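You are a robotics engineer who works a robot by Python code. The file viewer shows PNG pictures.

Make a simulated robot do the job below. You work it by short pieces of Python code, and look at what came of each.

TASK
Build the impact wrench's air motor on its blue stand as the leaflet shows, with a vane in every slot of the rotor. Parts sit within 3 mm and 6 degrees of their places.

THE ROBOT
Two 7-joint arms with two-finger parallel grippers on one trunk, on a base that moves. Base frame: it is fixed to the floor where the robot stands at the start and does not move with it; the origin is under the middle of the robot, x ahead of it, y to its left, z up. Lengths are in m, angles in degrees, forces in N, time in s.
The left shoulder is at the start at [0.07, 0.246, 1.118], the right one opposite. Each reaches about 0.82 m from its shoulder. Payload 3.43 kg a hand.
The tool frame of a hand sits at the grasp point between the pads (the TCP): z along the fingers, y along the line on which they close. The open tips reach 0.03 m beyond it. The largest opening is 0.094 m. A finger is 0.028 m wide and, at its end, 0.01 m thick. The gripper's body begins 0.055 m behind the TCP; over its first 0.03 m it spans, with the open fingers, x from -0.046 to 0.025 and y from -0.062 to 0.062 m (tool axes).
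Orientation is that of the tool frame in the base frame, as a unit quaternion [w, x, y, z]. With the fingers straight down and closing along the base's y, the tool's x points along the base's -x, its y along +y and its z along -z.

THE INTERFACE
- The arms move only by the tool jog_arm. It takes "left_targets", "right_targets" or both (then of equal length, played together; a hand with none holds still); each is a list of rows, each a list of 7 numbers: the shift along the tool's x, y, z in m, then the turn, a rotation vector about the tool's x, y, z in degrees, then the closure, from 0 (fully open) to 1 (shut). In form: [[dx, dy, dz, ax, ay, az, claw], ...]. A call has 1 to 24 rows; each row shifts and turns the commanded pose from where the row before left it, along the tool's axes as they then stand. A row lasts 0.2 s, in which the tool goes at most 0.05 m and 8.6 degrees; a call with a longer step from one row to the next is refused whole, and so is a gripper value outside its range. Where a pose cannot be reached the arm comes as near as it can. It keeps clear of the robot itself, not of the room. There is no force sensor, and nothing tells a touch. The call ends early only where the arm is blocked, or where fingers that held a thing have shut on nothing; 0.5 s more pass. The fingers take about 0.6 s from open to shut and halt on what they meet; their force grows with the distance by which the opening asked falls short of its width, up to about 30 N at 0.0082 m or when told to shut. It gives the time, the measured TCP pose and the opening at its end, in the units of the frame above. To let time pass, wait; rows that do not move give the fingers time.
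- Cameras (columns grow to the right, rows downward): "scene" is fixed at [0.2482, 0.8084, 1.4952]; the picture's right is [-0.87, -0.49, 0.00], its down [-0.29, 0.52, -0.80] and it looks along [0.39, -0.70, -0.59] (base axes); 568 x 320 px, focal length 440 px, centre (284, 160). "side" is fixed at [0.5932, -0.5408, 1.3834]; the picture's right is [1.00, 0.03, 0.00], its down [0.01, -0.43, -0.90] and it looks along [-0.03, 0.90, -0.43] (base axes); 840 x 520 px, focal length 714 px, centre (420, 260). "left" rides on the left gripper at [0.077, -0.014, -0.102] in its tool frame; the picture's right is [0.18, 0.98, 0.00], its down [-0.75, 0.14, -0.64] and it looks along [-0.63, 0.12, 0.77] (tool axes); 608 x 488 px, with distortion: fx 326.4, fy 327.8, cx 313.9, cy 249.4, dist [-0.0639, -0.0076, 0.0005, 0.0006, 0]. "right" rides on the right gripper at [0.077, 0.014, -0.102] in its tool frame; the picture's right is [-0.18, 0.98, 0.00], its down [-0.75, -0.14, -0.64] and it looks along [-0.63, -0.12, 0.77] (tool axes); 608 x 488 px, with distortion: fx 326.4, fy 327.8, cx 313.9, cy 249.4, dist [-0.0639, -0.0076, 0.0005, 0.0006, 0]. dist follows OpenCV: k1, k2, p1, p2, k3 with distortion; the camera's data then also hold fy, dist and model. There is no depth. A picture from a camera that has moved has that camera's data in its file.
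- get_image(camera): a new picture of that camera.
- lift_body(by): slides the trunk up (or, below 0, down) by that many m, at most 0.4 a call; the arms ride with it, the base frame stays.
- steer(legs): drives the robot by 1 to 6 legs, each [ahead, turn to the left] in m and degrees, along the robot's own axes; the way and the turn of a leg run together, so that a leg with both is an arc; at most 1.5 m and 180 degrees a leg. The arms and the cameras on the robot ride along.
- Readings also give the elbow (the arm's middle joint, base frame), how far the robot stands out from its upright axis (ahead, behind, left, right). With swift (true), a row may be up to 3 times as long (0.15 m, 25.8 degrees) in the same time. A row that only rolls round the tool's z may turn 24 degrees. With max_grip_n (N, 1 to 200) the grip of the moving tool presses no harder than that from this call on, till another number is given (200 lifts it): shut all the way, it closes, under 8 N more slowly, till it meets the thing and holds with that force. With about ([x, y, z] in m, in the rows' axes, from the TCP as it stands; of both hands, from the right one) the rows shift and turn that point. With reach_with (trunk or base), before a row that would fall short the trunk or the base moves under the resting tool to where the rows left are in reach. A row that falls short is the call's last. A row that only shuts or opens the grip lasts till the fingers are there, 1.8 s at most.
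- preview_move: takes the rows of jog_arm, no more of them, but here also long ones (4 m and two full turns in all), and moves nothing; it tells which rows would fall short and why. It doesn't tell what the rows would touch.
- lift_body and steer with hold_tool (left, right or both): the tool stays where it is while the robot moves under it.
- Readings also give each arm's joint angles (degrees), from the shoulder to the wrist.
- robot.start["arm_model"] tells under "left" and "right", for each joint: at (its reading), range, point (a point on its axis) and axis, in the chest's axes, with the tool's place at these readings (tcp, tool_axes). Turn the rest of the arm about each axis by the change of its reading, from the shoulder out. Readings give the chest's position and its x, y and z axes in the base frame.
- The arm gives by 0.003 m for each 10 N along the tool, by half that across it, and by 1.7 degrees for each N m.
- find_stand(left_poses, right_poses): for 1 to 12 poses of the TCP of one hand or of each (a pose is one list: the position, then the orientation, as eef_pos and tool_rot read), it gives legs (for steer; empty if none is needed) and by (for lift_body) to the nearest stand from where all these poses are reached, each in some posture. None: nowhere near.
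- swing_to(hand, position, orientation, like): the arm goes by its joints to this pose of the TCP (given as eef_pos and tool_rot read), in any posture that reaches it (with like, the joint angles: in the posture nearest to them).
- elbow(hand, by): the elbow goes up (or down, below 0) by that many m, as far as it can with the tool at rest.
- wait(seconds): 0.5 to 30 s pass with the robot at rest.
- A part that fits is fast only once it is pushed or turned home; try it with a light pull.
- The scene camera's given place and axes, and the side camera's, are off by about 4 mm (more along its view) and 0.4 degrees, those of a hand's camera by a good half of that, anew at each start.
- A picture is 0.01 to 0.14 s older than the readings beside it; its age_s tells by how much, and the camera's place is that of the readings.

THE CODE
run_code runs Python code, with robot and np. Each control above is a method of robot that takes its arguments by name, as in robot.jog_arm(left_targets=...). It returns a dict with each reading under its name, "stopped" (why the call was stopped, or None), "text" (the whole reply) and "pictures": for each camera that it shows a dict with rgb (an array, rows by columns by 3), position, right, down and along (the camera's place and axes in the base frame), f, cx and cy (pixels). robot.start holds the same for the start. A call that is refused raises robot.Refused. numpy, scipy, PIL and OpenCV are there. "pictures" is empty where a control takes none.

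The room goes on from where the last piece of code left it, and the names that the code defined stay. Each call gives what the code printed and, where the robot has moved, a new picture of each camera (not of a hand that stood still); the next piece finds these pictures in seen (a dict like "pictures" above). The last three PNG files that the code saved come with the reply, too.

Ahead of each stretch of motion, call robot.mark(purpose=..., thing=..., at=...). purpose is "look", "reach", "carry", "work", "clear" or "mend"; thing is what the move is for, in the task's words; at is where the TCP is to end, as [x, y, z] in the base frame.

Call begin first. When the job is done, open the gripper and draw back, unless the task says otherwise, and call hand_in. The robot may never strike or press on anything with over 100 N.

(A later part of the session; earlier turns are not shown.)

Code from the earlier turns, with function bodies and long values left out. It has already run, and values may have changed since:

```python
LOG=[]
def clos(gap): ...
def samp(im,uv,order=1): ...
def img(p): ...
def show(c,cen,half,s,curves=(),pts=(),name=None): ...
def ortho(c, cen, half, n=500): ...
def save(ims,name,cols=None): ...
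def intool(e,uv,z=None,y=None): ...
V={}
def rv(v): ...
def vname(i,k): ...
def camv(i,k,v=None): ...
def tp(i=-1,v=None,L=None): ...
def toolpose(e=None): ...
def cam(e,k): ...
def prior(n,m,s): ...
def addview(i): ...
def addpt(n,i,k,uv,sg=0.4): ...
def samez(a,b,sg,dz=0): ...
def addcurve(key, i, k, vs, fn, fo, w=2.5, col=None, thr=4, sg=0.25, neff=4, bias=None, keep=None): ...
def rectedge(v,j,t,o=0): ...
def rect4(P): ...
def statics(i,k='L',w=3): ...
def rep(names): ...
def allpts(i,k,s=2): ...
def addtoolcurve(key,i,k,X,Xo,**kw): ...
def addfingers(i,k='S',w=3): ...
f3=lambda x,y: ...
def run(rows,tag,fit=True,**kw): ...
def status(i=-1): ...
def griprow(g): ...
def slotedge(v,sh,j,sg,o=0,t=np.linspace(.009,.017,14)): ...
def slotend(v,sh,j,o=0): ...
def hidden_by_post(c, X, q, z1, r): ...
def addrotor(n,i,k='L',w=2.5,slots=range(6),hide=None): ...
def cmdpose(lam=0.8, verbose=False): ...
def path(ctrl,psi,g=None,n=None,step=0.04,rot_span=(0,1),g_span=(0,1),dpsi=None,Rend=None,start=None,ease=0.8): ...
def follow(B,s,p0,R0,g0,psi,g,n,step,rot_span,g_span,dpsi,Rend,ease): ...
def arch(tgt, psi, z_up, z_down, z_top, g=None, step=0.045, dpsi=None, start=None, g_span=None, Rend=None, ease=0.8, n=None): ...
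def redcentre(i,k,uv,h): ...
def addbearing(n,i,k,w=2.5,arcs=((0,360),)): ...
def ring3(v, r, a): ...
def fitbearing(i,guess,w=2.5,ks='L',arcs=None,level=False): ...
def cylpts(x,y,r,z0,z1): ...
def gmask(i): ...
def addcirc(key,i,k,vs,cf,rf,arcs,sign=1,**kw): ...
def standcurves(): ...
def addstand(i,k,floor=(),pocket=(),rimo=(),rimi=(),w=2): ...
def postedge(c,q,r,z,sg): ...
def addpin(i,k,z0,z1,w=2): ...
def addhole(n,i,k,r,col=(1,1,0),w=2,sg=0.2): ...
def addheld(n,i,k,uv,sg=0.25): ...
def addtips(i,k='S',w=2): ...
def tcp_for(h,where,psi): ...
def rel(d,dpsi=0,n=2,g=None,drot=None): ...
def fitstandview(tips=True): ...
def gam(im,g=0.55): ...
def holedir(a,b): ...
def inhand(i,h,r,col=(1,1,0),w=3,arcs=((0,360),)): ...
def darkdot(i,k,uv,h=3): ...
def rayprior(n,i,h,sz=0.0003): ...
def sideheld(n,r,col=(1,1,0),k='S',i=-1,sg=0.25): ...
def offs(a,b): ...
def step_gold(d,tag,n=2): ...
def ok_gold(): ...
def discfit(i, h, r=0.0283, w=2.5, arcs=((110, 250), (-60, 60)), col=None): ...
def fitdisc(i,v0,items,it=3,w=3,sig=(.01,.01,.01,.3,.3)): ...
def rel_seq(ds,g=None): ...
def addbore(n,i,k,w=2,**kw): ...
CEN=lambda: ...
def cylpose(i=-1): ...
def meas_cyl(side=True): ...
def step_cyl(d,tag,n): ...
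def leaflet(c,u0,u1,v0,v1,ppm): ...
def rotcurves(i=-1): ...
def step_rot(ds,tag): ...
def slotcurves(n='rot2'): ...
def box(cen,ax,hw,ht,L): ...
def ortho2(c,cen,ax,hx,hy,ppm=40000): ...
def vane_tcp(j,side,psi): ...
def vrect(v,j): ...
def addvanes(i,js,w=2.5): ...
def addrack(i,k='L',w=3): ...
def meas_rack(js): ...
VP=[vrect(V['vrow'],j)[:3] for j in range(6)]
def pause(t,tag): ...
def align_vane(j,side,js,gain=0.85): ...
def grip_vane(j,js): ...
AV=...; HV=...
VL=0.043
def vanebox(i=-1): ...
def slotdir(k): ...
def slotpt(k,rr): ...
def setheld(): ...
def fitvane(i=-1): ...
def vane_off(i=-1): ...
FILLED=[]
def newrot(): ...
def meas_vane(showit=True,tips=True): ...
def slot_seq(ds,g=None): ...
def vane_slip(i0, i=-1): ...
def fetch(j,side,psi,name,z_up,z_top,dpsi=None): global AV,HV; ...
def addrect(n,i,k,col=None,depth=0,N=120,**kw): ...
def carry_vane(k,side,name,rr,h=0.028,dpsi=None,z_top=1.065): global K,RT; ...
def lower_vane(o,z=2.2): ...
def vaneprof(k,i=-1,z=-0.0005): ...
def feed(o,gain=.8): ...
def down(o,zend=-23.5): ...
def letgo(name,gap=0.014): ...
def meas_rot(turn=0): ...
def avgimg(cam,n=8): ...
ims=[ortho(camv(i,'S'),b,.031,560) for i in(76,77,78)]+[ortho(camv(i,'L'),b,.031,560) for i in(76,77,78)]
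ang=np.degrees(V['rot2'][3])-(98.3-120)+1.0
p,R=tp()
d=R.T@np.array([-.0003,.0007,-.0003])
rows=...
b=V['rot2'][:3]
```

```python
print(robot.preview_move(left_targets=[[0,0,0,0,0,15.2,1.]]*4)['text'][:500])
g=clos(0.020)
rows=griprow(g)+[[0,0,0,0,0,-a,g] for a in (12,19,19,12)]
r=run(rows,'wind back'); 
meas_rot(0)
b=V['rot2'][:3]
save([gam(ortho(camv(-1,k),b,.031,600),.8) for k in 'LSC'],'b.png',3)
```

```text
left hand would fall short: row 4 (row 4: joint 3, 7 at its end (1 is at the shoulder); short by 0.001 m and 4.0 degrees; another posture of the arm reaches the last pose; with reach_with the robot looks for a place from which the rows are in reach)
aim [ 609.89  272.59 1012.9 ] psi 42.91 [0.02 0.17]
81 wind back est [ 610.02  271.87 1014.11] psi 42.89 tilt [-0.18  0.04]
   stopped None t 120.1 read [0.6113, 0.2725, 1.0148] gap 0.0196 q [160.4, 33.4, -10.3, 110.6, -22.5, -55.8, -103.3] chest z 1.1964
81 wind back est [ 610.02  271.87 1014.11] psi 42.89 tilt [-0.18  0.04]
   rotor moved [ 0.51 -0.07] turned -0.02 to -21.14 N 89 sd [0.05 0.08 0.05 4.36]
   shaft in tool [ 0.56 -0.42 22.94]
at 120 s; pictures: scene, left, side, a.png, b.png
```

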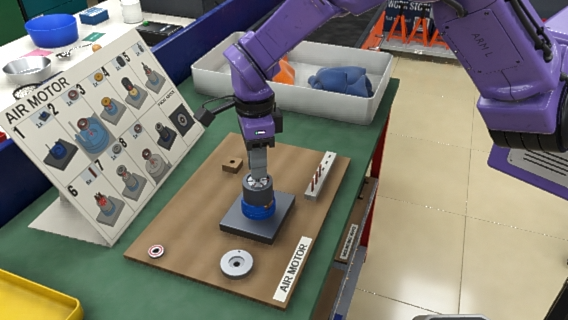

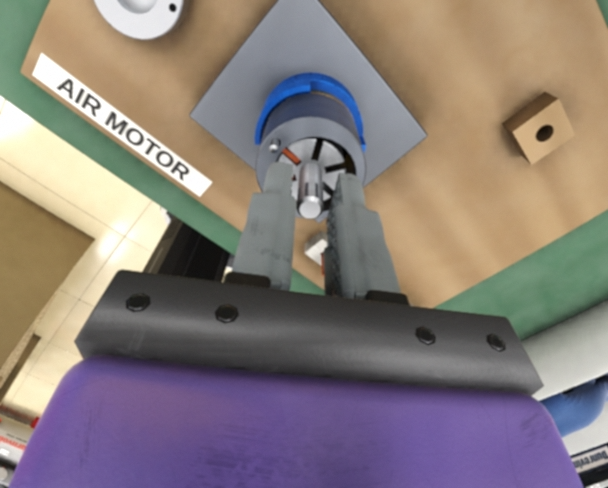

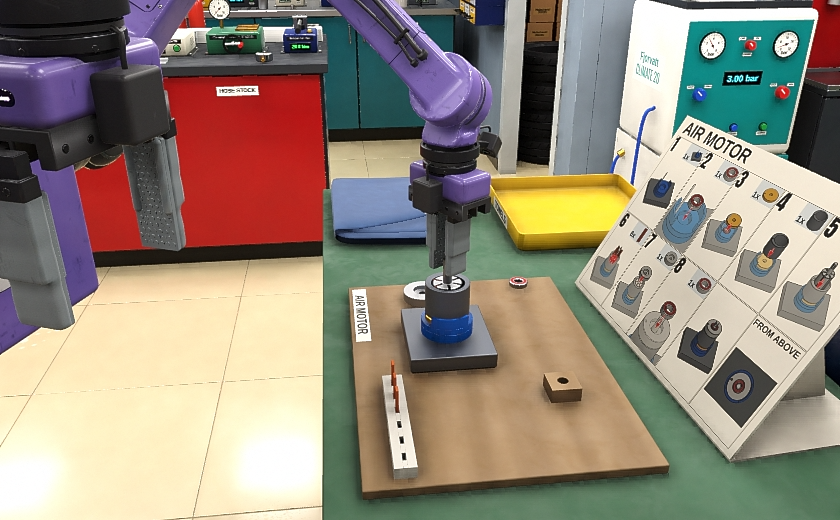

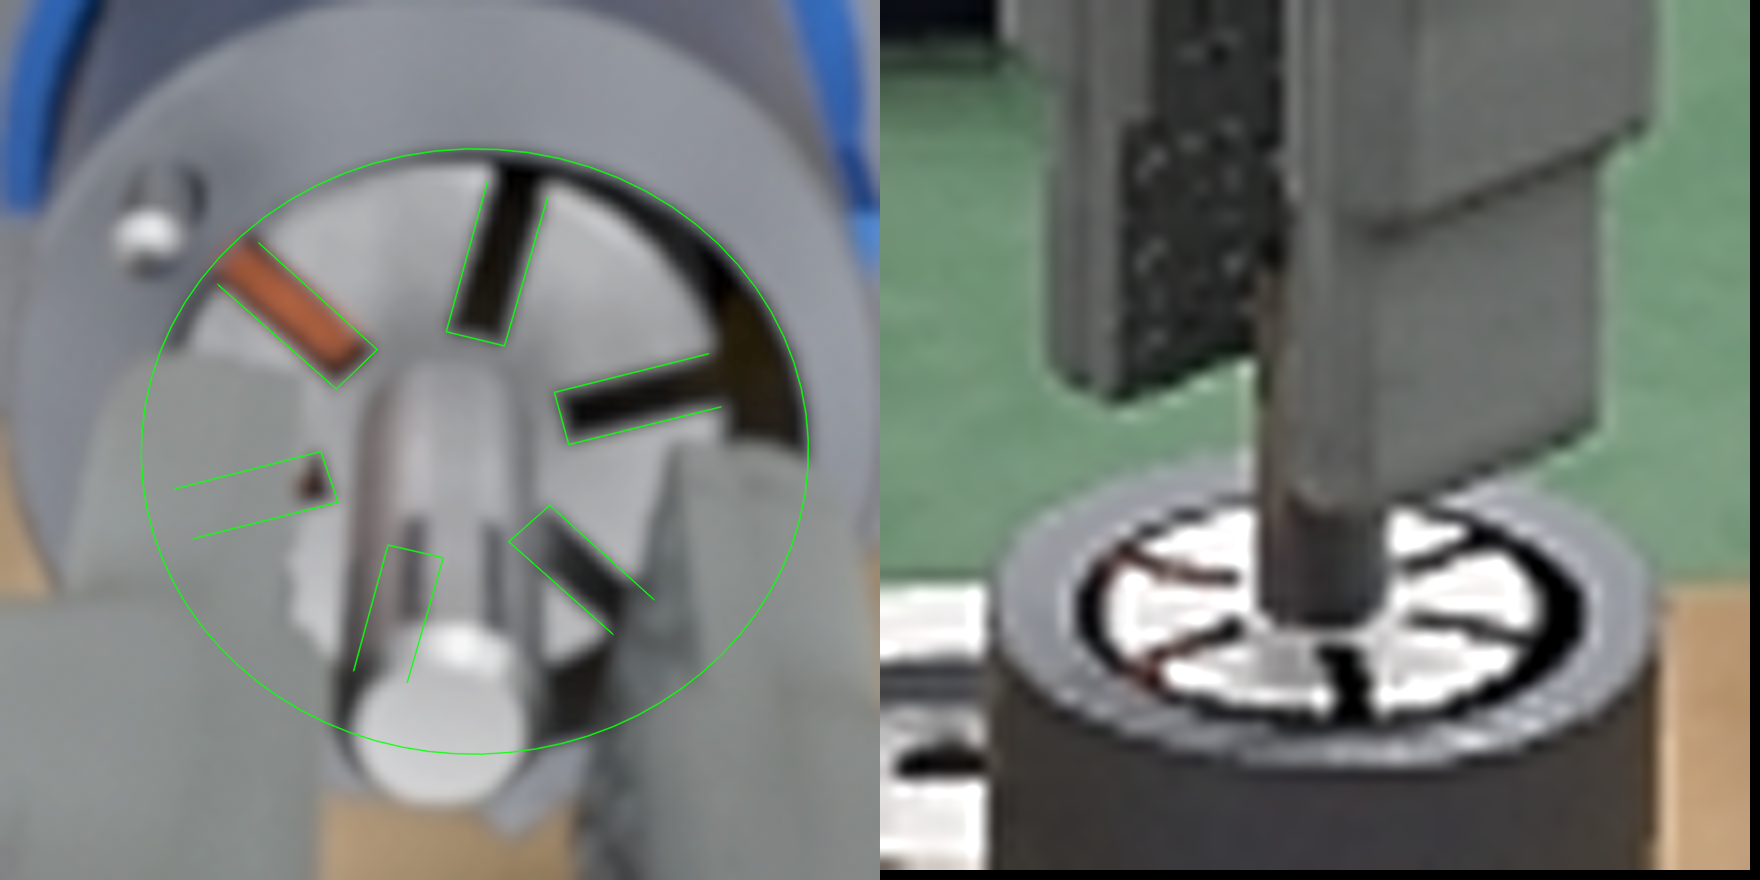

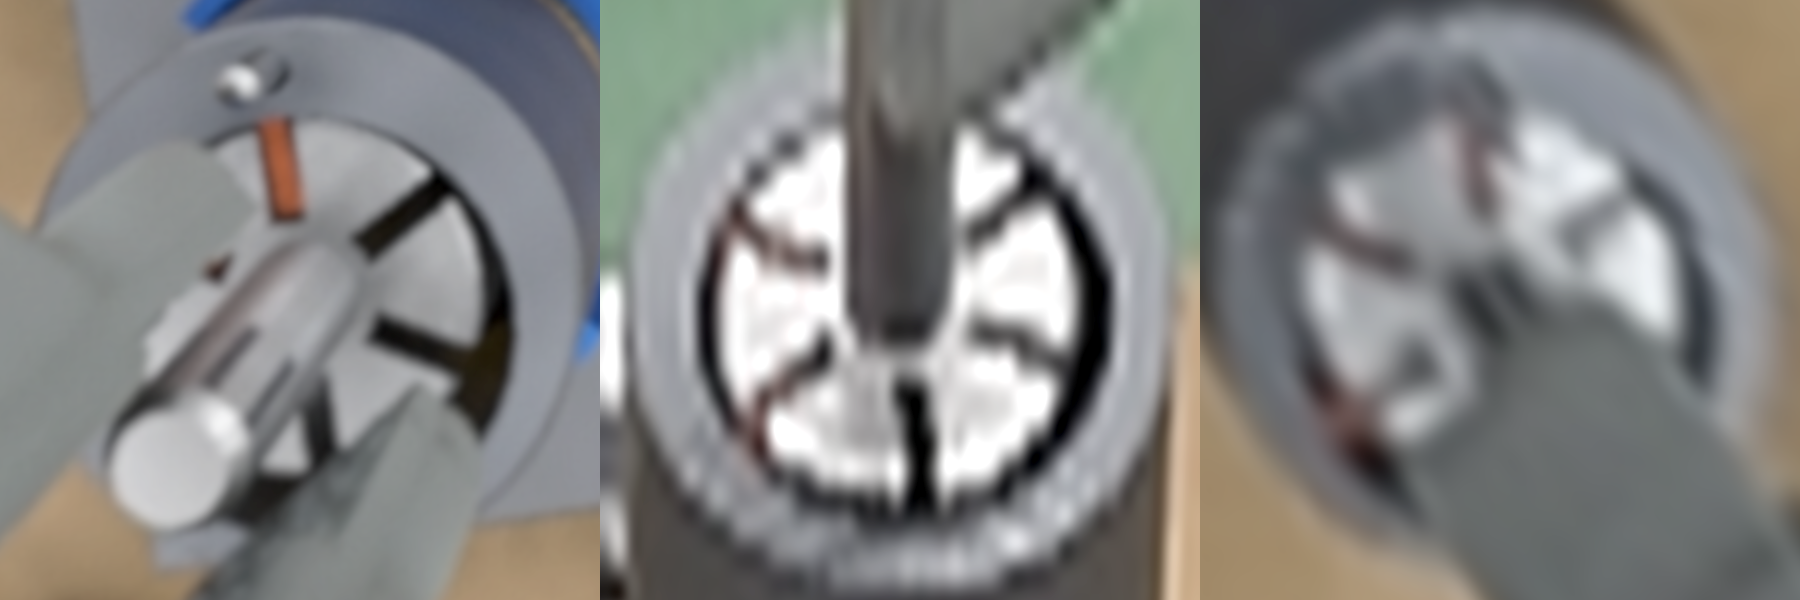

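```python
r=run(griprow(1),'pinch shaft',max_grip_n=13); LOG[-1]['contact']=True
ang=np.degrees(V['rot2'][3])-(98.3-180)+1.5; print(ang)
p,R=tp(); d=R.T@np.array([.0001,.0003,-.0003])
rows=[[float(d[0]),float(d[1]),float(d[2]),0,0,float(ang*.06),1.]]+[[0,0,0,0,0,float(ang*a),1.] for a in (.14,.2,.21,.2,.13,.06)]
r=run(rows,'turn rotor'); LOG[-1]['contact']=True
meas_rot(-ang+1.5)
b=V['rot2'][:3]
save([gam(ortho(camv(-1,k),b,.031,600),.8) for k in 'LSC'],'b.png',3)
```

```text
aim [ 610.02  271.87 1014.11] psi 42.89 [-0.18  0.04]
82 pinch shaft est [ 610.1   272.1  1014.16] psi 42.98 tilt [-0.13  0.05]
   stopped None t 121.6 read [0.6113, 0.2727, 1.0147] gap 0.0119 q [160.4, 33.4, -10.3, 110.5, -22.5, -55.8, -103.3] chest z 1.1964
62.05952526403733
aim [ 610.2   272.4  1013.86] psi 340.92 [-0.13  0.05]
83 turn rotor est [ 610.08  272.96 1013.43] psi 341.07 tilt [0.07 0.27]
   stopped None t 123.3 read [0.6092, 0.2736, 1.0127] gap 0.0118 q [162.8, 49.2, -3.0, 110.6, -38.1, -68.1, -149.2] chest z 1.1968
83 turn rotor est [ 610.08  272.96 1013.43] psi 341.07 tilt [0.07 0.27]
   rotor moved [ 0.3  -0.12] turned -0.05 to -81.75 N 5 sd [ 0.21  0.38  0.05 29.9 ]
   shaft in tool [ 0.44  0.49 22.26]
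at 123 s; pictures: scene, left, side, a.png, b.png
```

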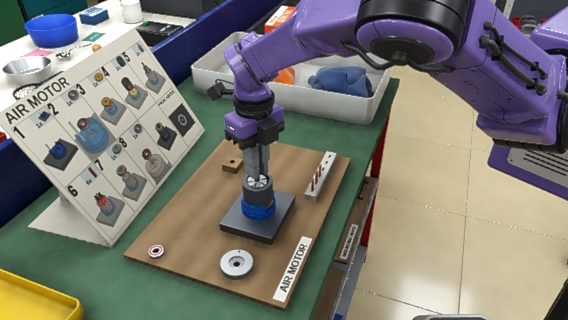

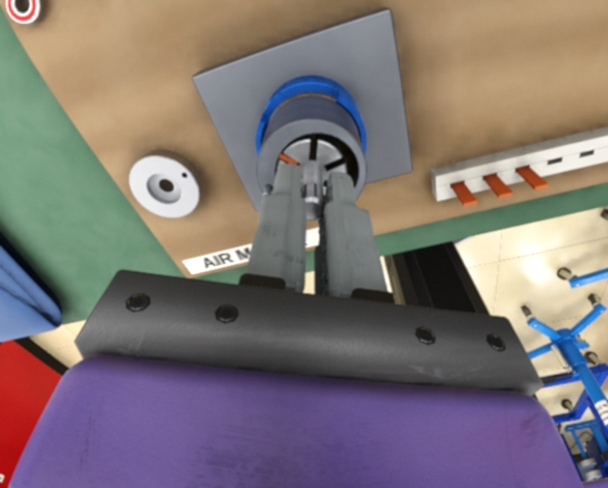

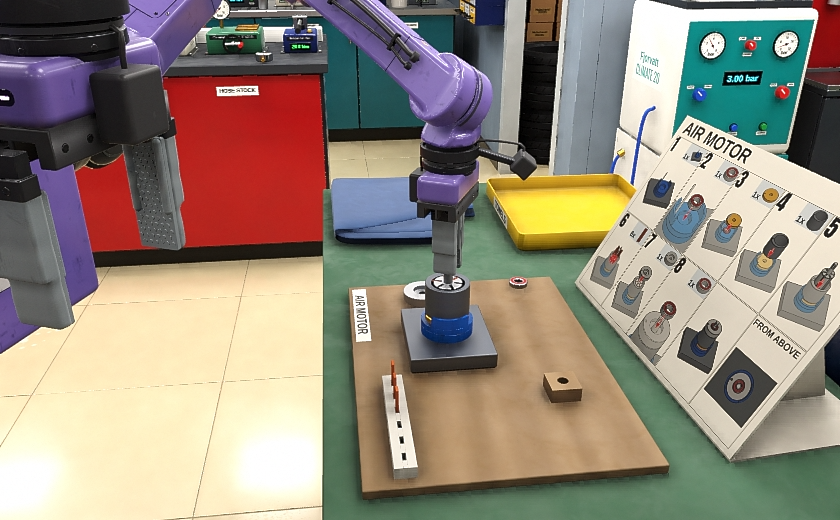

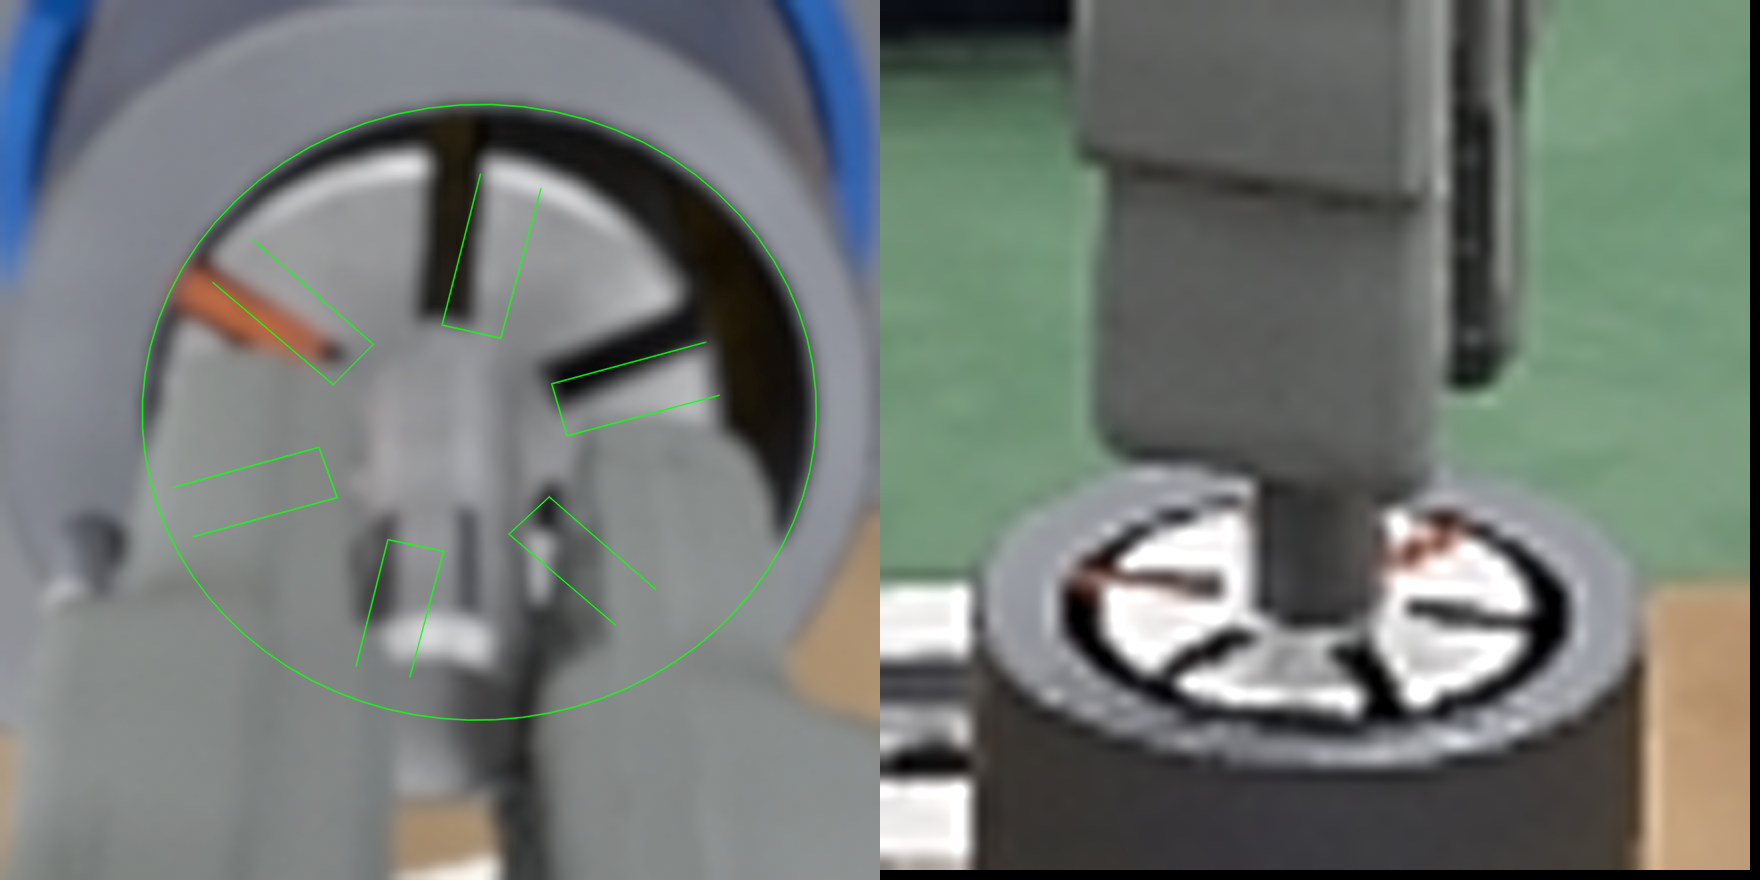

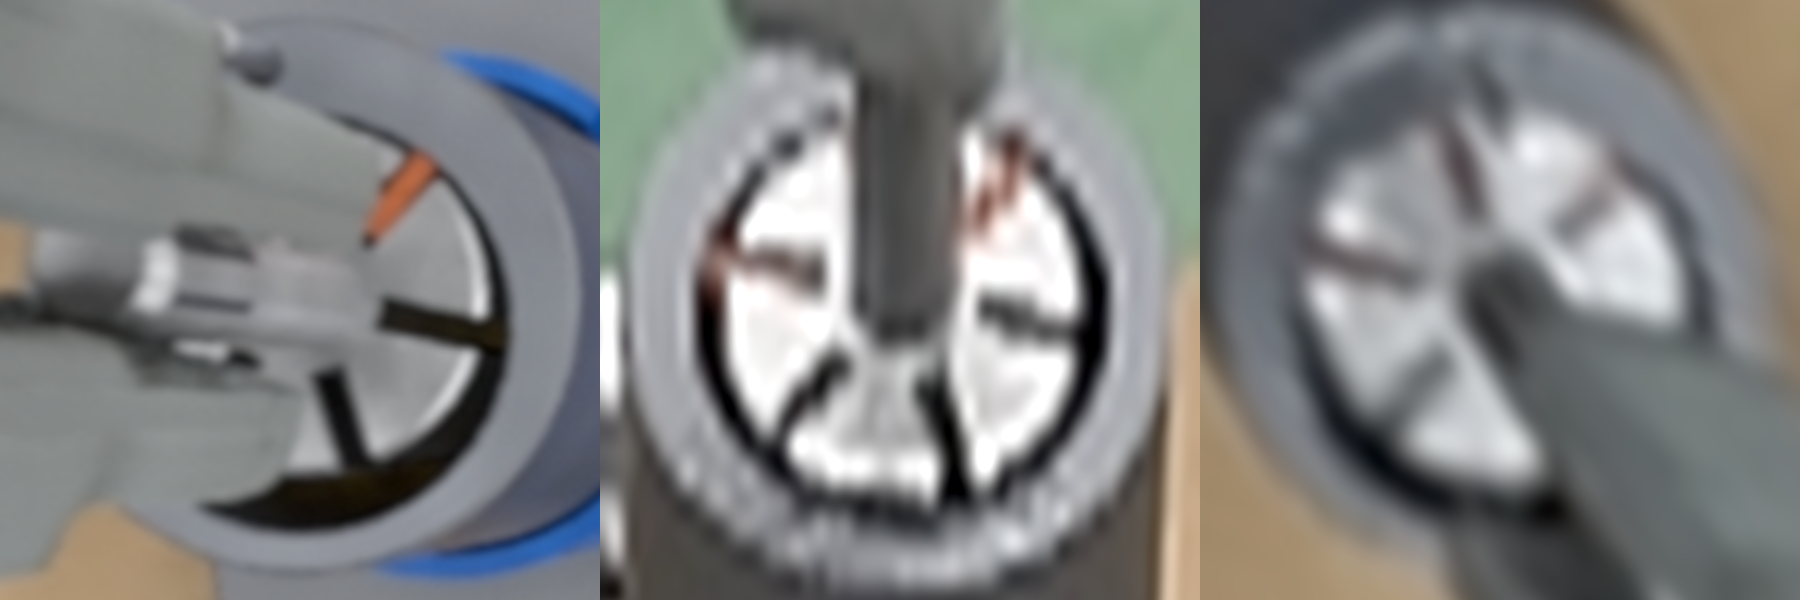

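```python
meas_rot(11); ang=np.degrees(V['rot2'][3])-(98.0-180)+0.7; print(ang)
if 6<ang<18:
    rows=[[0,0,0,0,0,float(ang*a),1.] for a in (.3,.45,.25)]
    r=run(rows,'turn rotor',max_grip_n=16); LOG[-1]['contact']=True
    meas_rot(-ang+.7)
b=V['rot2'][:3]
save([gam(ortho(camv(-1,k),b,.031,600),.8) for k in 'LSC'],'b.png',3)
```

```text
83 turn rotor est [ 610.04  272.96 1013.42] psi 341.07 tilt [0.08 0.27]
   rotor moved [0.48 0.47] turned -2.48 to -73.23 N 61 sd [0.09 0.14 0.05 8.27]
   shaft in tool [ 0.78 -0.12 22.25]
9.47106891035352
aim [ 610.04  272.96 1013.42] psi 331.59 [0.08 0.27]
84 turn rotor est [ 610.05  273.03 1013.33] psi 331.36 tilt [-0.14  0.14]
   stopped None t 124.6 read [0.6092, 0.2738, 1.0127] gap 0.0118 q [163.0, 51.6, -1.8, 110.5, -39.5, -70.4, -157.1] chest z 1.1968
84 turn rotor est [ 610.04  273.03 1013.32] psi 331.36 tilt [-0.14  0.14]
   rotor moved [-0.03 -0.04] turned -1.11 to -83.11 N 66 sd [0.09 0.11 0.05 7.06]
   shaft in tool [ 0.82 -0.23 22.16]
at 125 s; pictures: scene, left, side, a.png, b.png
```

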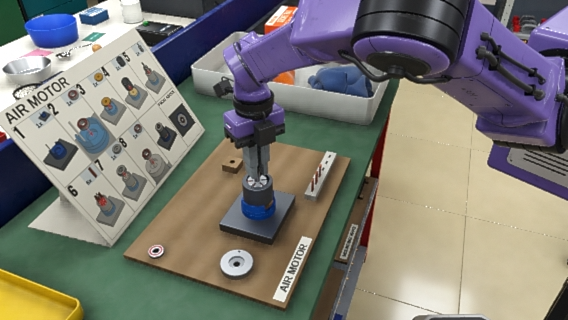

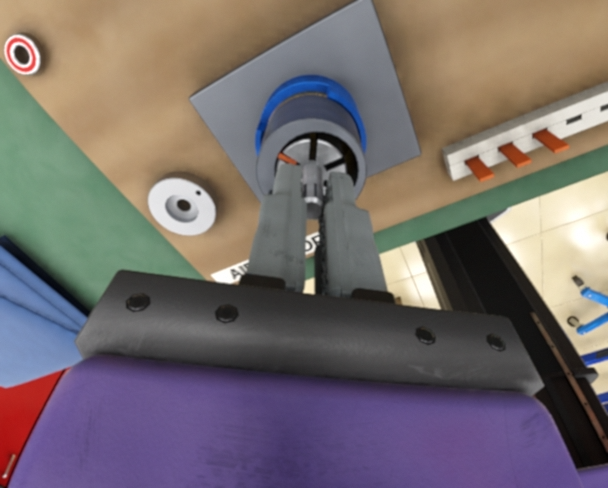

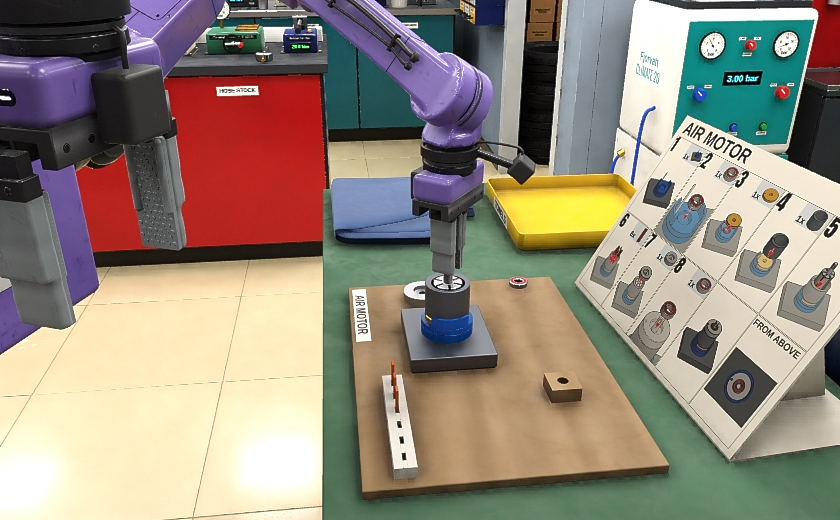

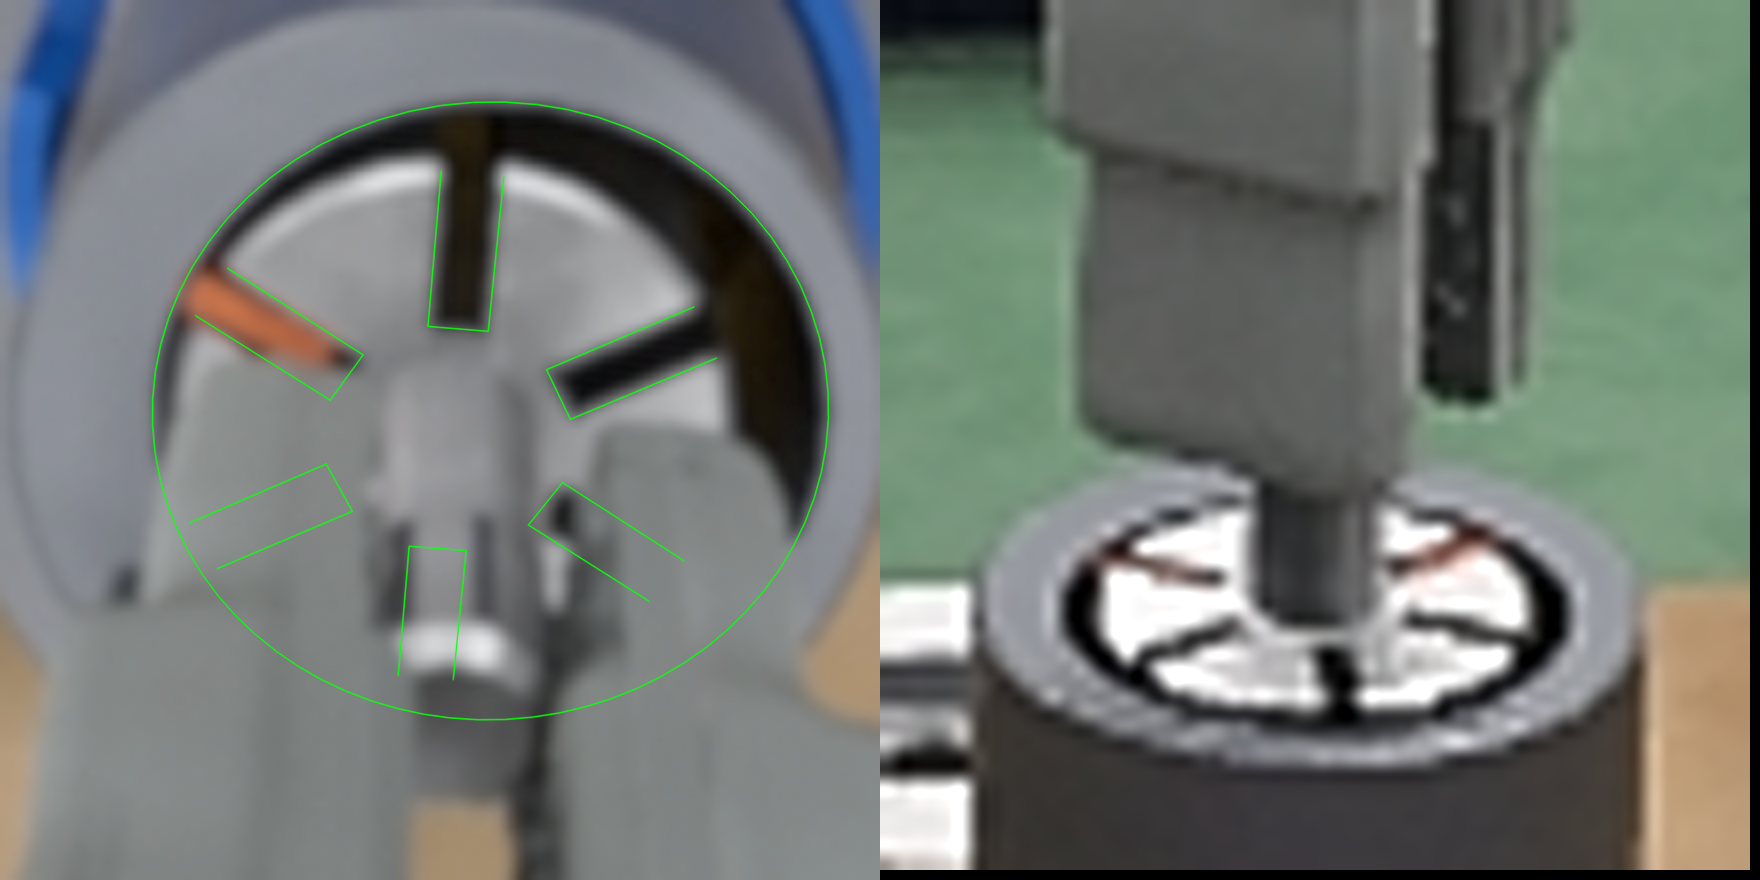

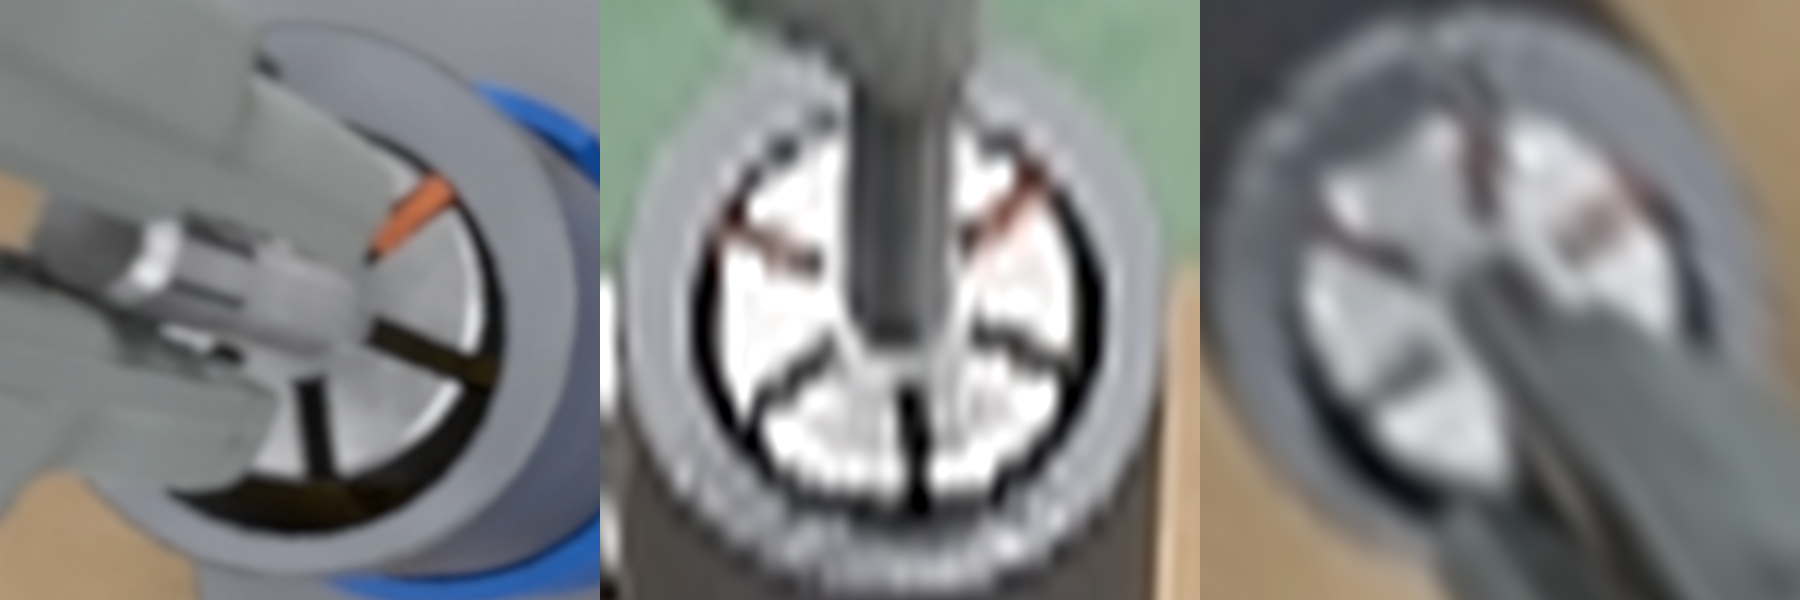

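```python
V['rot2'][3]+=np.pi; FILLED[:]=[5,0,1]; newrot()
robot.mark(purpose="clear",thing="rotor",at=[float(x) for x in tp()[0]])
r=run(griprow(clos(0.020)),'shaft released')
ok=fetch(2,+1,98.4,"fourth vane",1.032,1.045); print(ok,HV,AV)
save([gam(show(camv(-1,'L'),VP[2],55,8,vanebox()),.8),show(camv(-1,'S'),V['rot2'][:3]+[0,0,.01],29,15),show(camv(70,'S'),V['rot2'][:3]+[0,0,.01],29,15)],'a.png',3)
```

```text
aim [ 610.04  273.03 1013.32] psi 331.36 [-0.14  0.14]
85 shaft released est [ 610.11  273.15 1013.15] psi 331.33 tilt [-0.14  0.12]
   stopped None t 125.2 read [0.6093, 0.2739, 1.0125] gap 0.0197 q [162.9, 51.6, -1.8, 110.4, -39.4, -70.4, -157.1] chest z 1.1968
aim [ 571.72  155.69 1044.69] psi 38.98 [-0.07  0.09]
86 on the way est [ 571.3   154.11 1044.3 ] psi 38.96 tilt [0.16 0.35]
   stopped None t 128.6 read [0.5696, 0.1532, 1.0444] gap 0.0197 q [162.2, 20.9, 3.0, 119.7, -15.6, -54.0, -93.9] chest z 1.1979
aim [554.31 101.49 929.65] psi 98.37 [0.23 0.33]
87 at vane 2 est [555.09 101.61 929.57] psi 98.16 tilt [-0.    0.17]
   stopped None t 131.7 read [0.5558, 0.1013, 0.9296] gap 0.0197 q [143.2, 0.0, 3.0, 118.8, 2.6, -28.4, -53.2] chest z 1.1979
87 at vane 2 est [554.86 101.52 929.24] psi 98.20 tilt [0.1  0.18]
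vane in tool [10.35 -0.49 15.55]
aim [554.86 101.52 929.24] psi 98.20 [0.1  0.18]
88 grip vane 2 est [555.52 101.54 929.46] psi 98.67 tilt [-0.08  0.21]
   stopped None t 133.2 read [0.5561, 0.1013, 0.9292] gap 0.0021 q [143.1, -0.1, 2.9, 118.7, 2.8, -28.4, -52.8] chest z 1.1979
88 grip vane 2 est [555.18 101.49 928.85] psi 98.71 tilt [0.07 0.19]
vane in tool [10.44 -0.7  15.17]
True [ 0.0104 -0.0001  0.0152] [-0.0031  0.      1.    ]
at 133 s; pictures: scene, left, side
```

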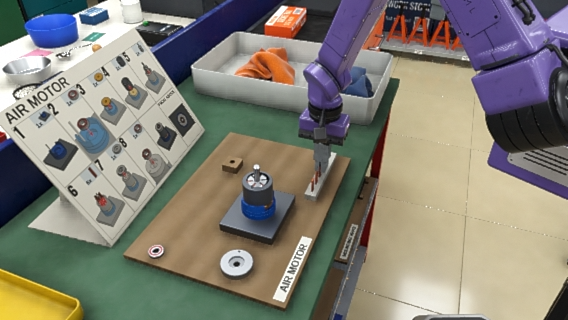

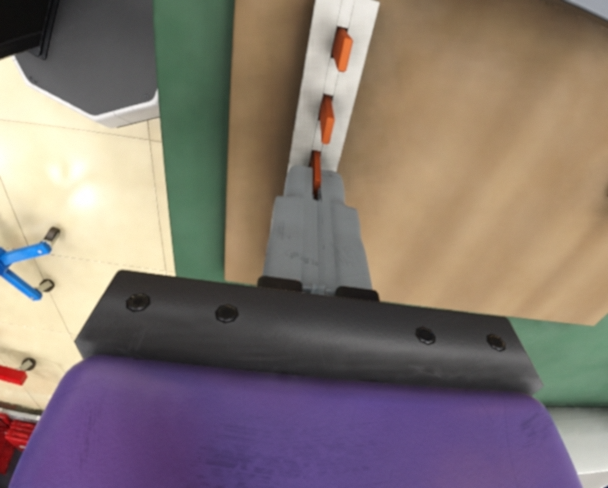

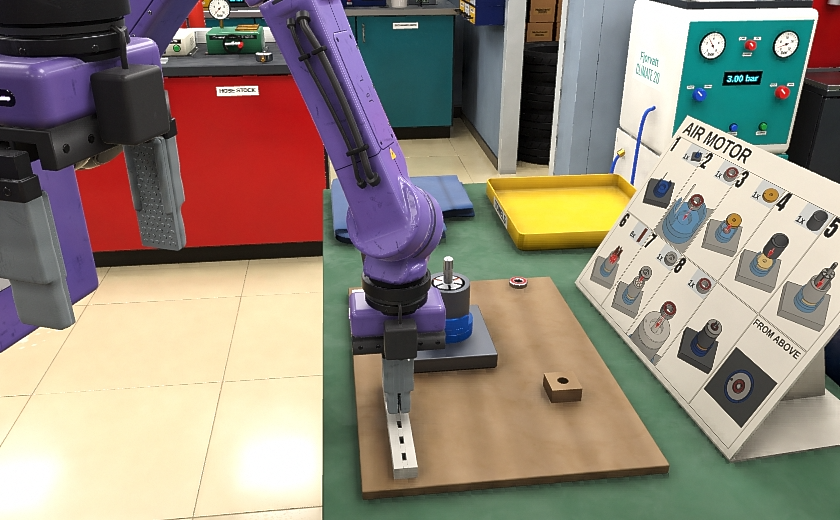

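```python
save([show(camv(-1,'S'),[.6103,.2727,.975],29,15),show(camv(70,'S'),[.6103,.2727,.975],29,15)],'b.png',2)
o=carry_vane(3,+1,"fourth vane",13.8); ym,xo=fitvane()
for k in FILLED: print(k,vaneprof(k)[:2])
```

```text
aim [ 613.48  248.16 1049.88] psi 97.14 [-0.01  0.25]
89 vane over slot est [ 613.94  248.24 1049.24] psi 96.76 tilt [0.21 0.04]
   stopped None t 135.5 read [0.614, 0.2481, 1.0489] gap 0.0024 q [160.1, 16.5, -14.1, 110.0, 0.6, -54.8, -63.3] chest z 1.1976
89 vane over slot est [ 613.98  248.3  1049.33] psi 96.77 tilt [0.2  0.03]
   rotor moved [-0.32 -0.16] turned 0.86 to 97.75 N 158 sd [0.06 0.05 0.05 3.08]
vane r 14.36 t 0.48 z 27.00 yaw -0.97 lean [0.17 0.2 ]
vane y -1.41..1.49 mid 0.04; end x off 1.84
5 (np.float64(9.5), np.float64(19.25))
0 (np.float64(9.25), np.float64(18.5))
1 (np.float64(10.5), np.float64(20.5))
at 135 s; pictures: scene, left, side, b.png, a.png
```

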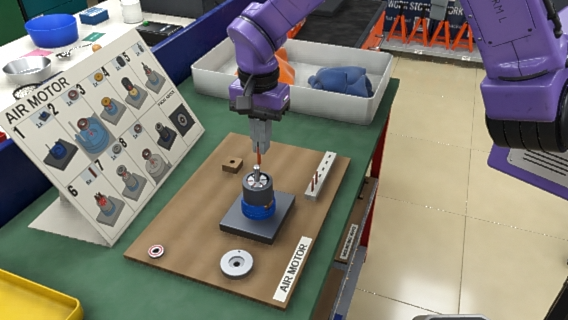

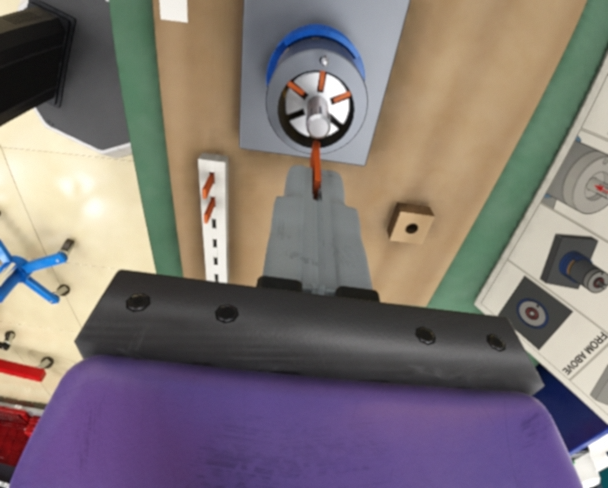

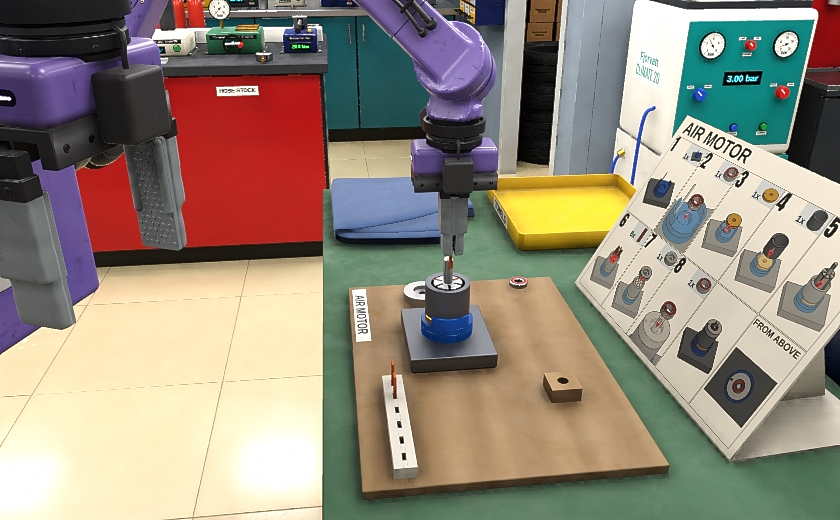

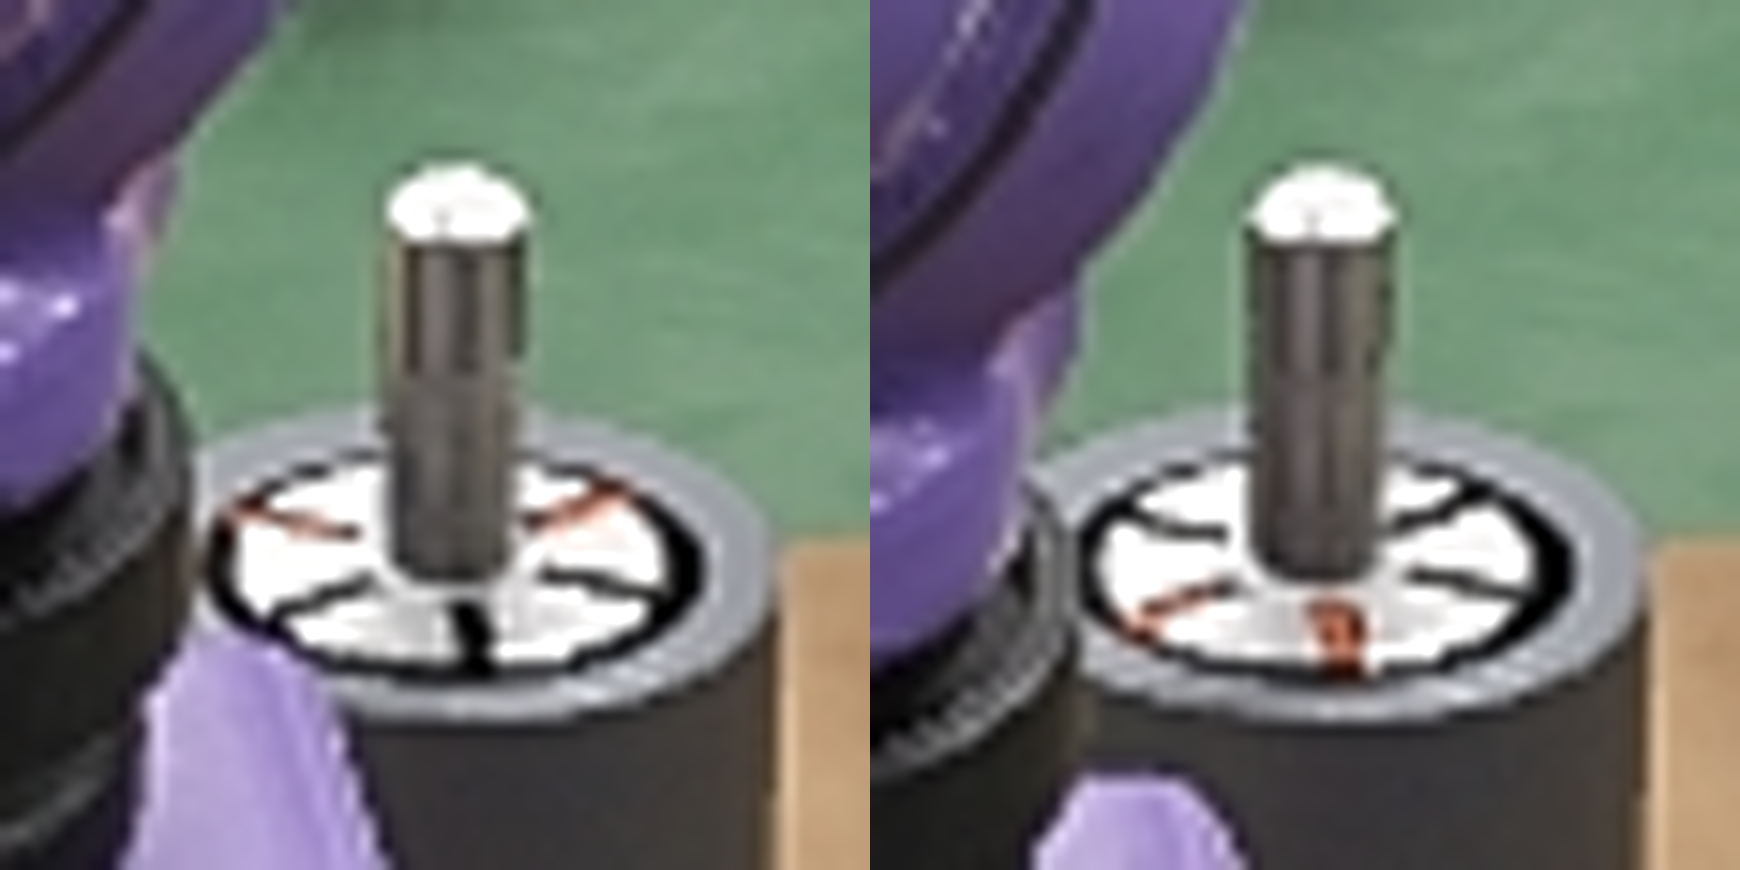

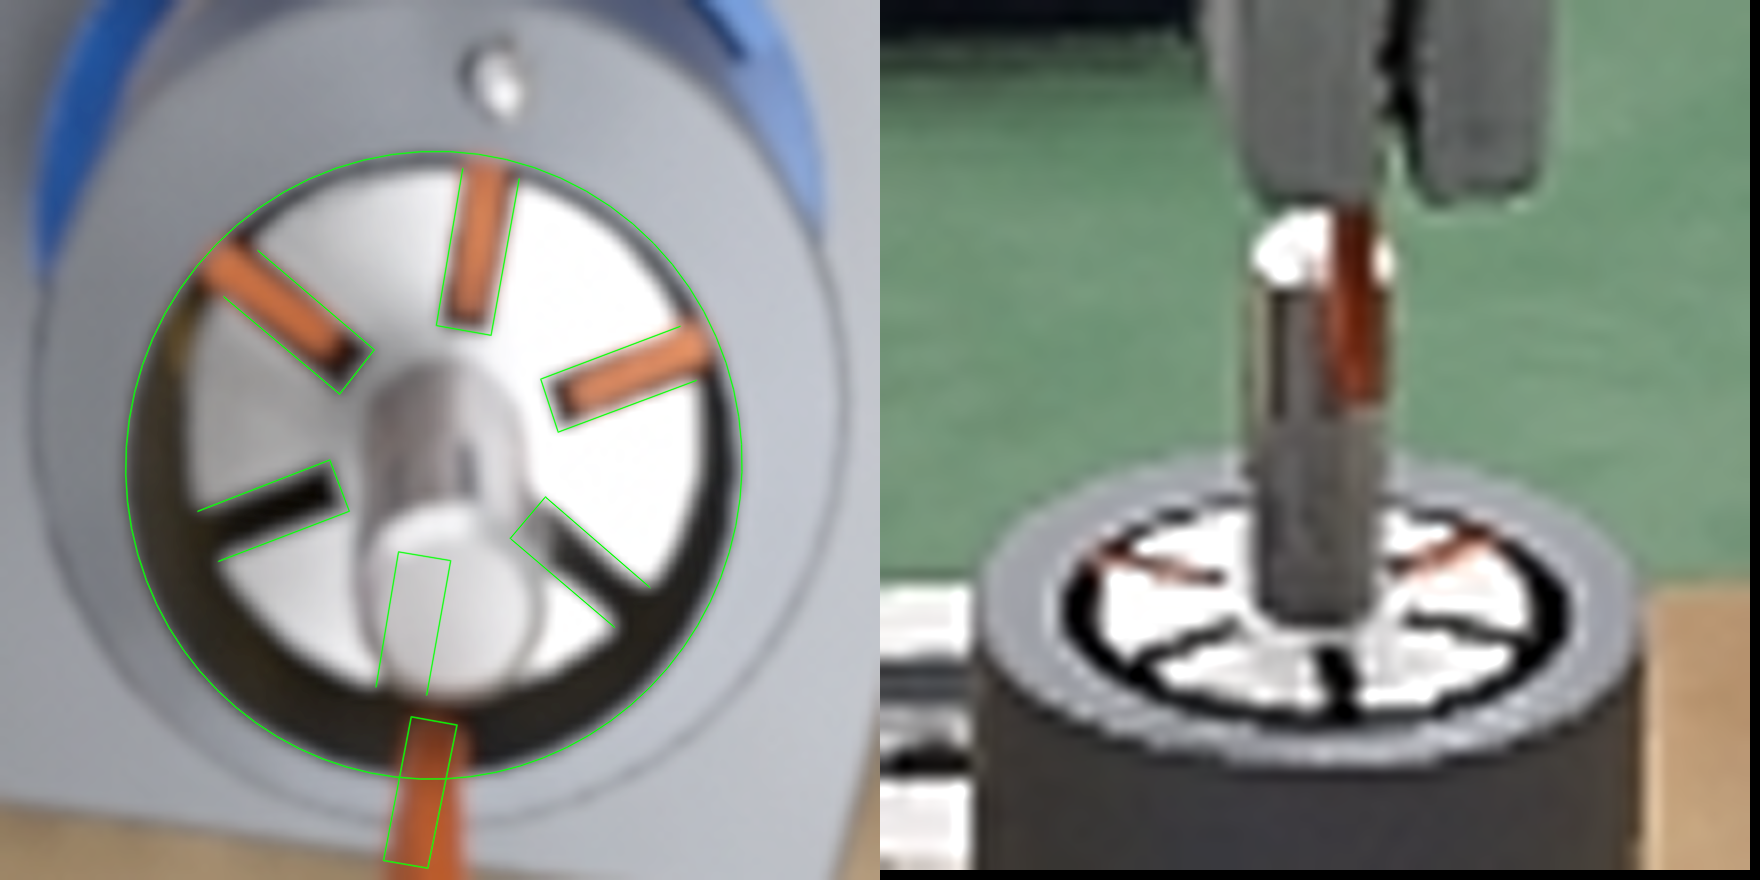

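```python
p,R=tp(); b=p+R@(HV+AV*VL*.6)
save([gam(show(camv(-1,'L'),b,36,8,vanebox()),.6),gam(show(camv(-1,'L'),b,36,8),.6),gam(show(camv(-1,'C'),b,19,15,vanebox()),.8)],'a.png',3)
c=camv(-1,'L'); xs=np.arange(-2,10,.5)*1e-3; X=(HV+AV*VL+np.outer(xs,[1,0,0]))@R.T+p; P=samp(img(c.p),c.proj(X)); print(np.c_[xs*1e3,P,P[:,0]-P[:,1]].round(1))
```

```text
[[ -2.  151.5  67.9  36.3  83.6]
 [ -1.5 151.9  67.8  36.7  84. ]
 [ -1.  152.   68.   37.1  84. ]
 [ -0.5 150.9  67.3  36.3  83.5]
 [  0.  147.7  64.6  33.6  83.1]
 [  0.5 143.2  61.4  31.5  81.8]
 [  1.  137.6  58.2  29.4  79.4]
 [  1.5 130.7  54.8  26.9  76. ]
 [  2.  123.1  51.3  25.1  71.8]
 [  2.5 114.8  47.4  23.1  67.4]
 [  3.  106.   43.2  21.   62.8]
 [  3.5  98.6  40.7  20.4  57.9]
 [  4.   91.7  39.   20.5  52.6]
 [  4.5  83.6  37.3  21.1  46.3]
 [  5.   71.8  33.8  20.2  38.1]
 [  5.5  60.3  31.3  20.3  29.1]
 [  6.   64.2  42.6  34.3  21.5]
 [  6.5  93.1  76.3  70.3  16.8]
 [  7.  133.1 119.8 116.4  13.2]
 [  7.5 169.9 160.6 159.3   9.3]
 [  8.  189.4 183.3 183.    6.1]
 [  8.5 193.4 188.6 189.5   4.7]
 [  9.  193.7 190.2 191.6   3.5]
 [  9.5 194.6 191.9 193.6   2.8]]
at 135 s; pictures: a.png
```

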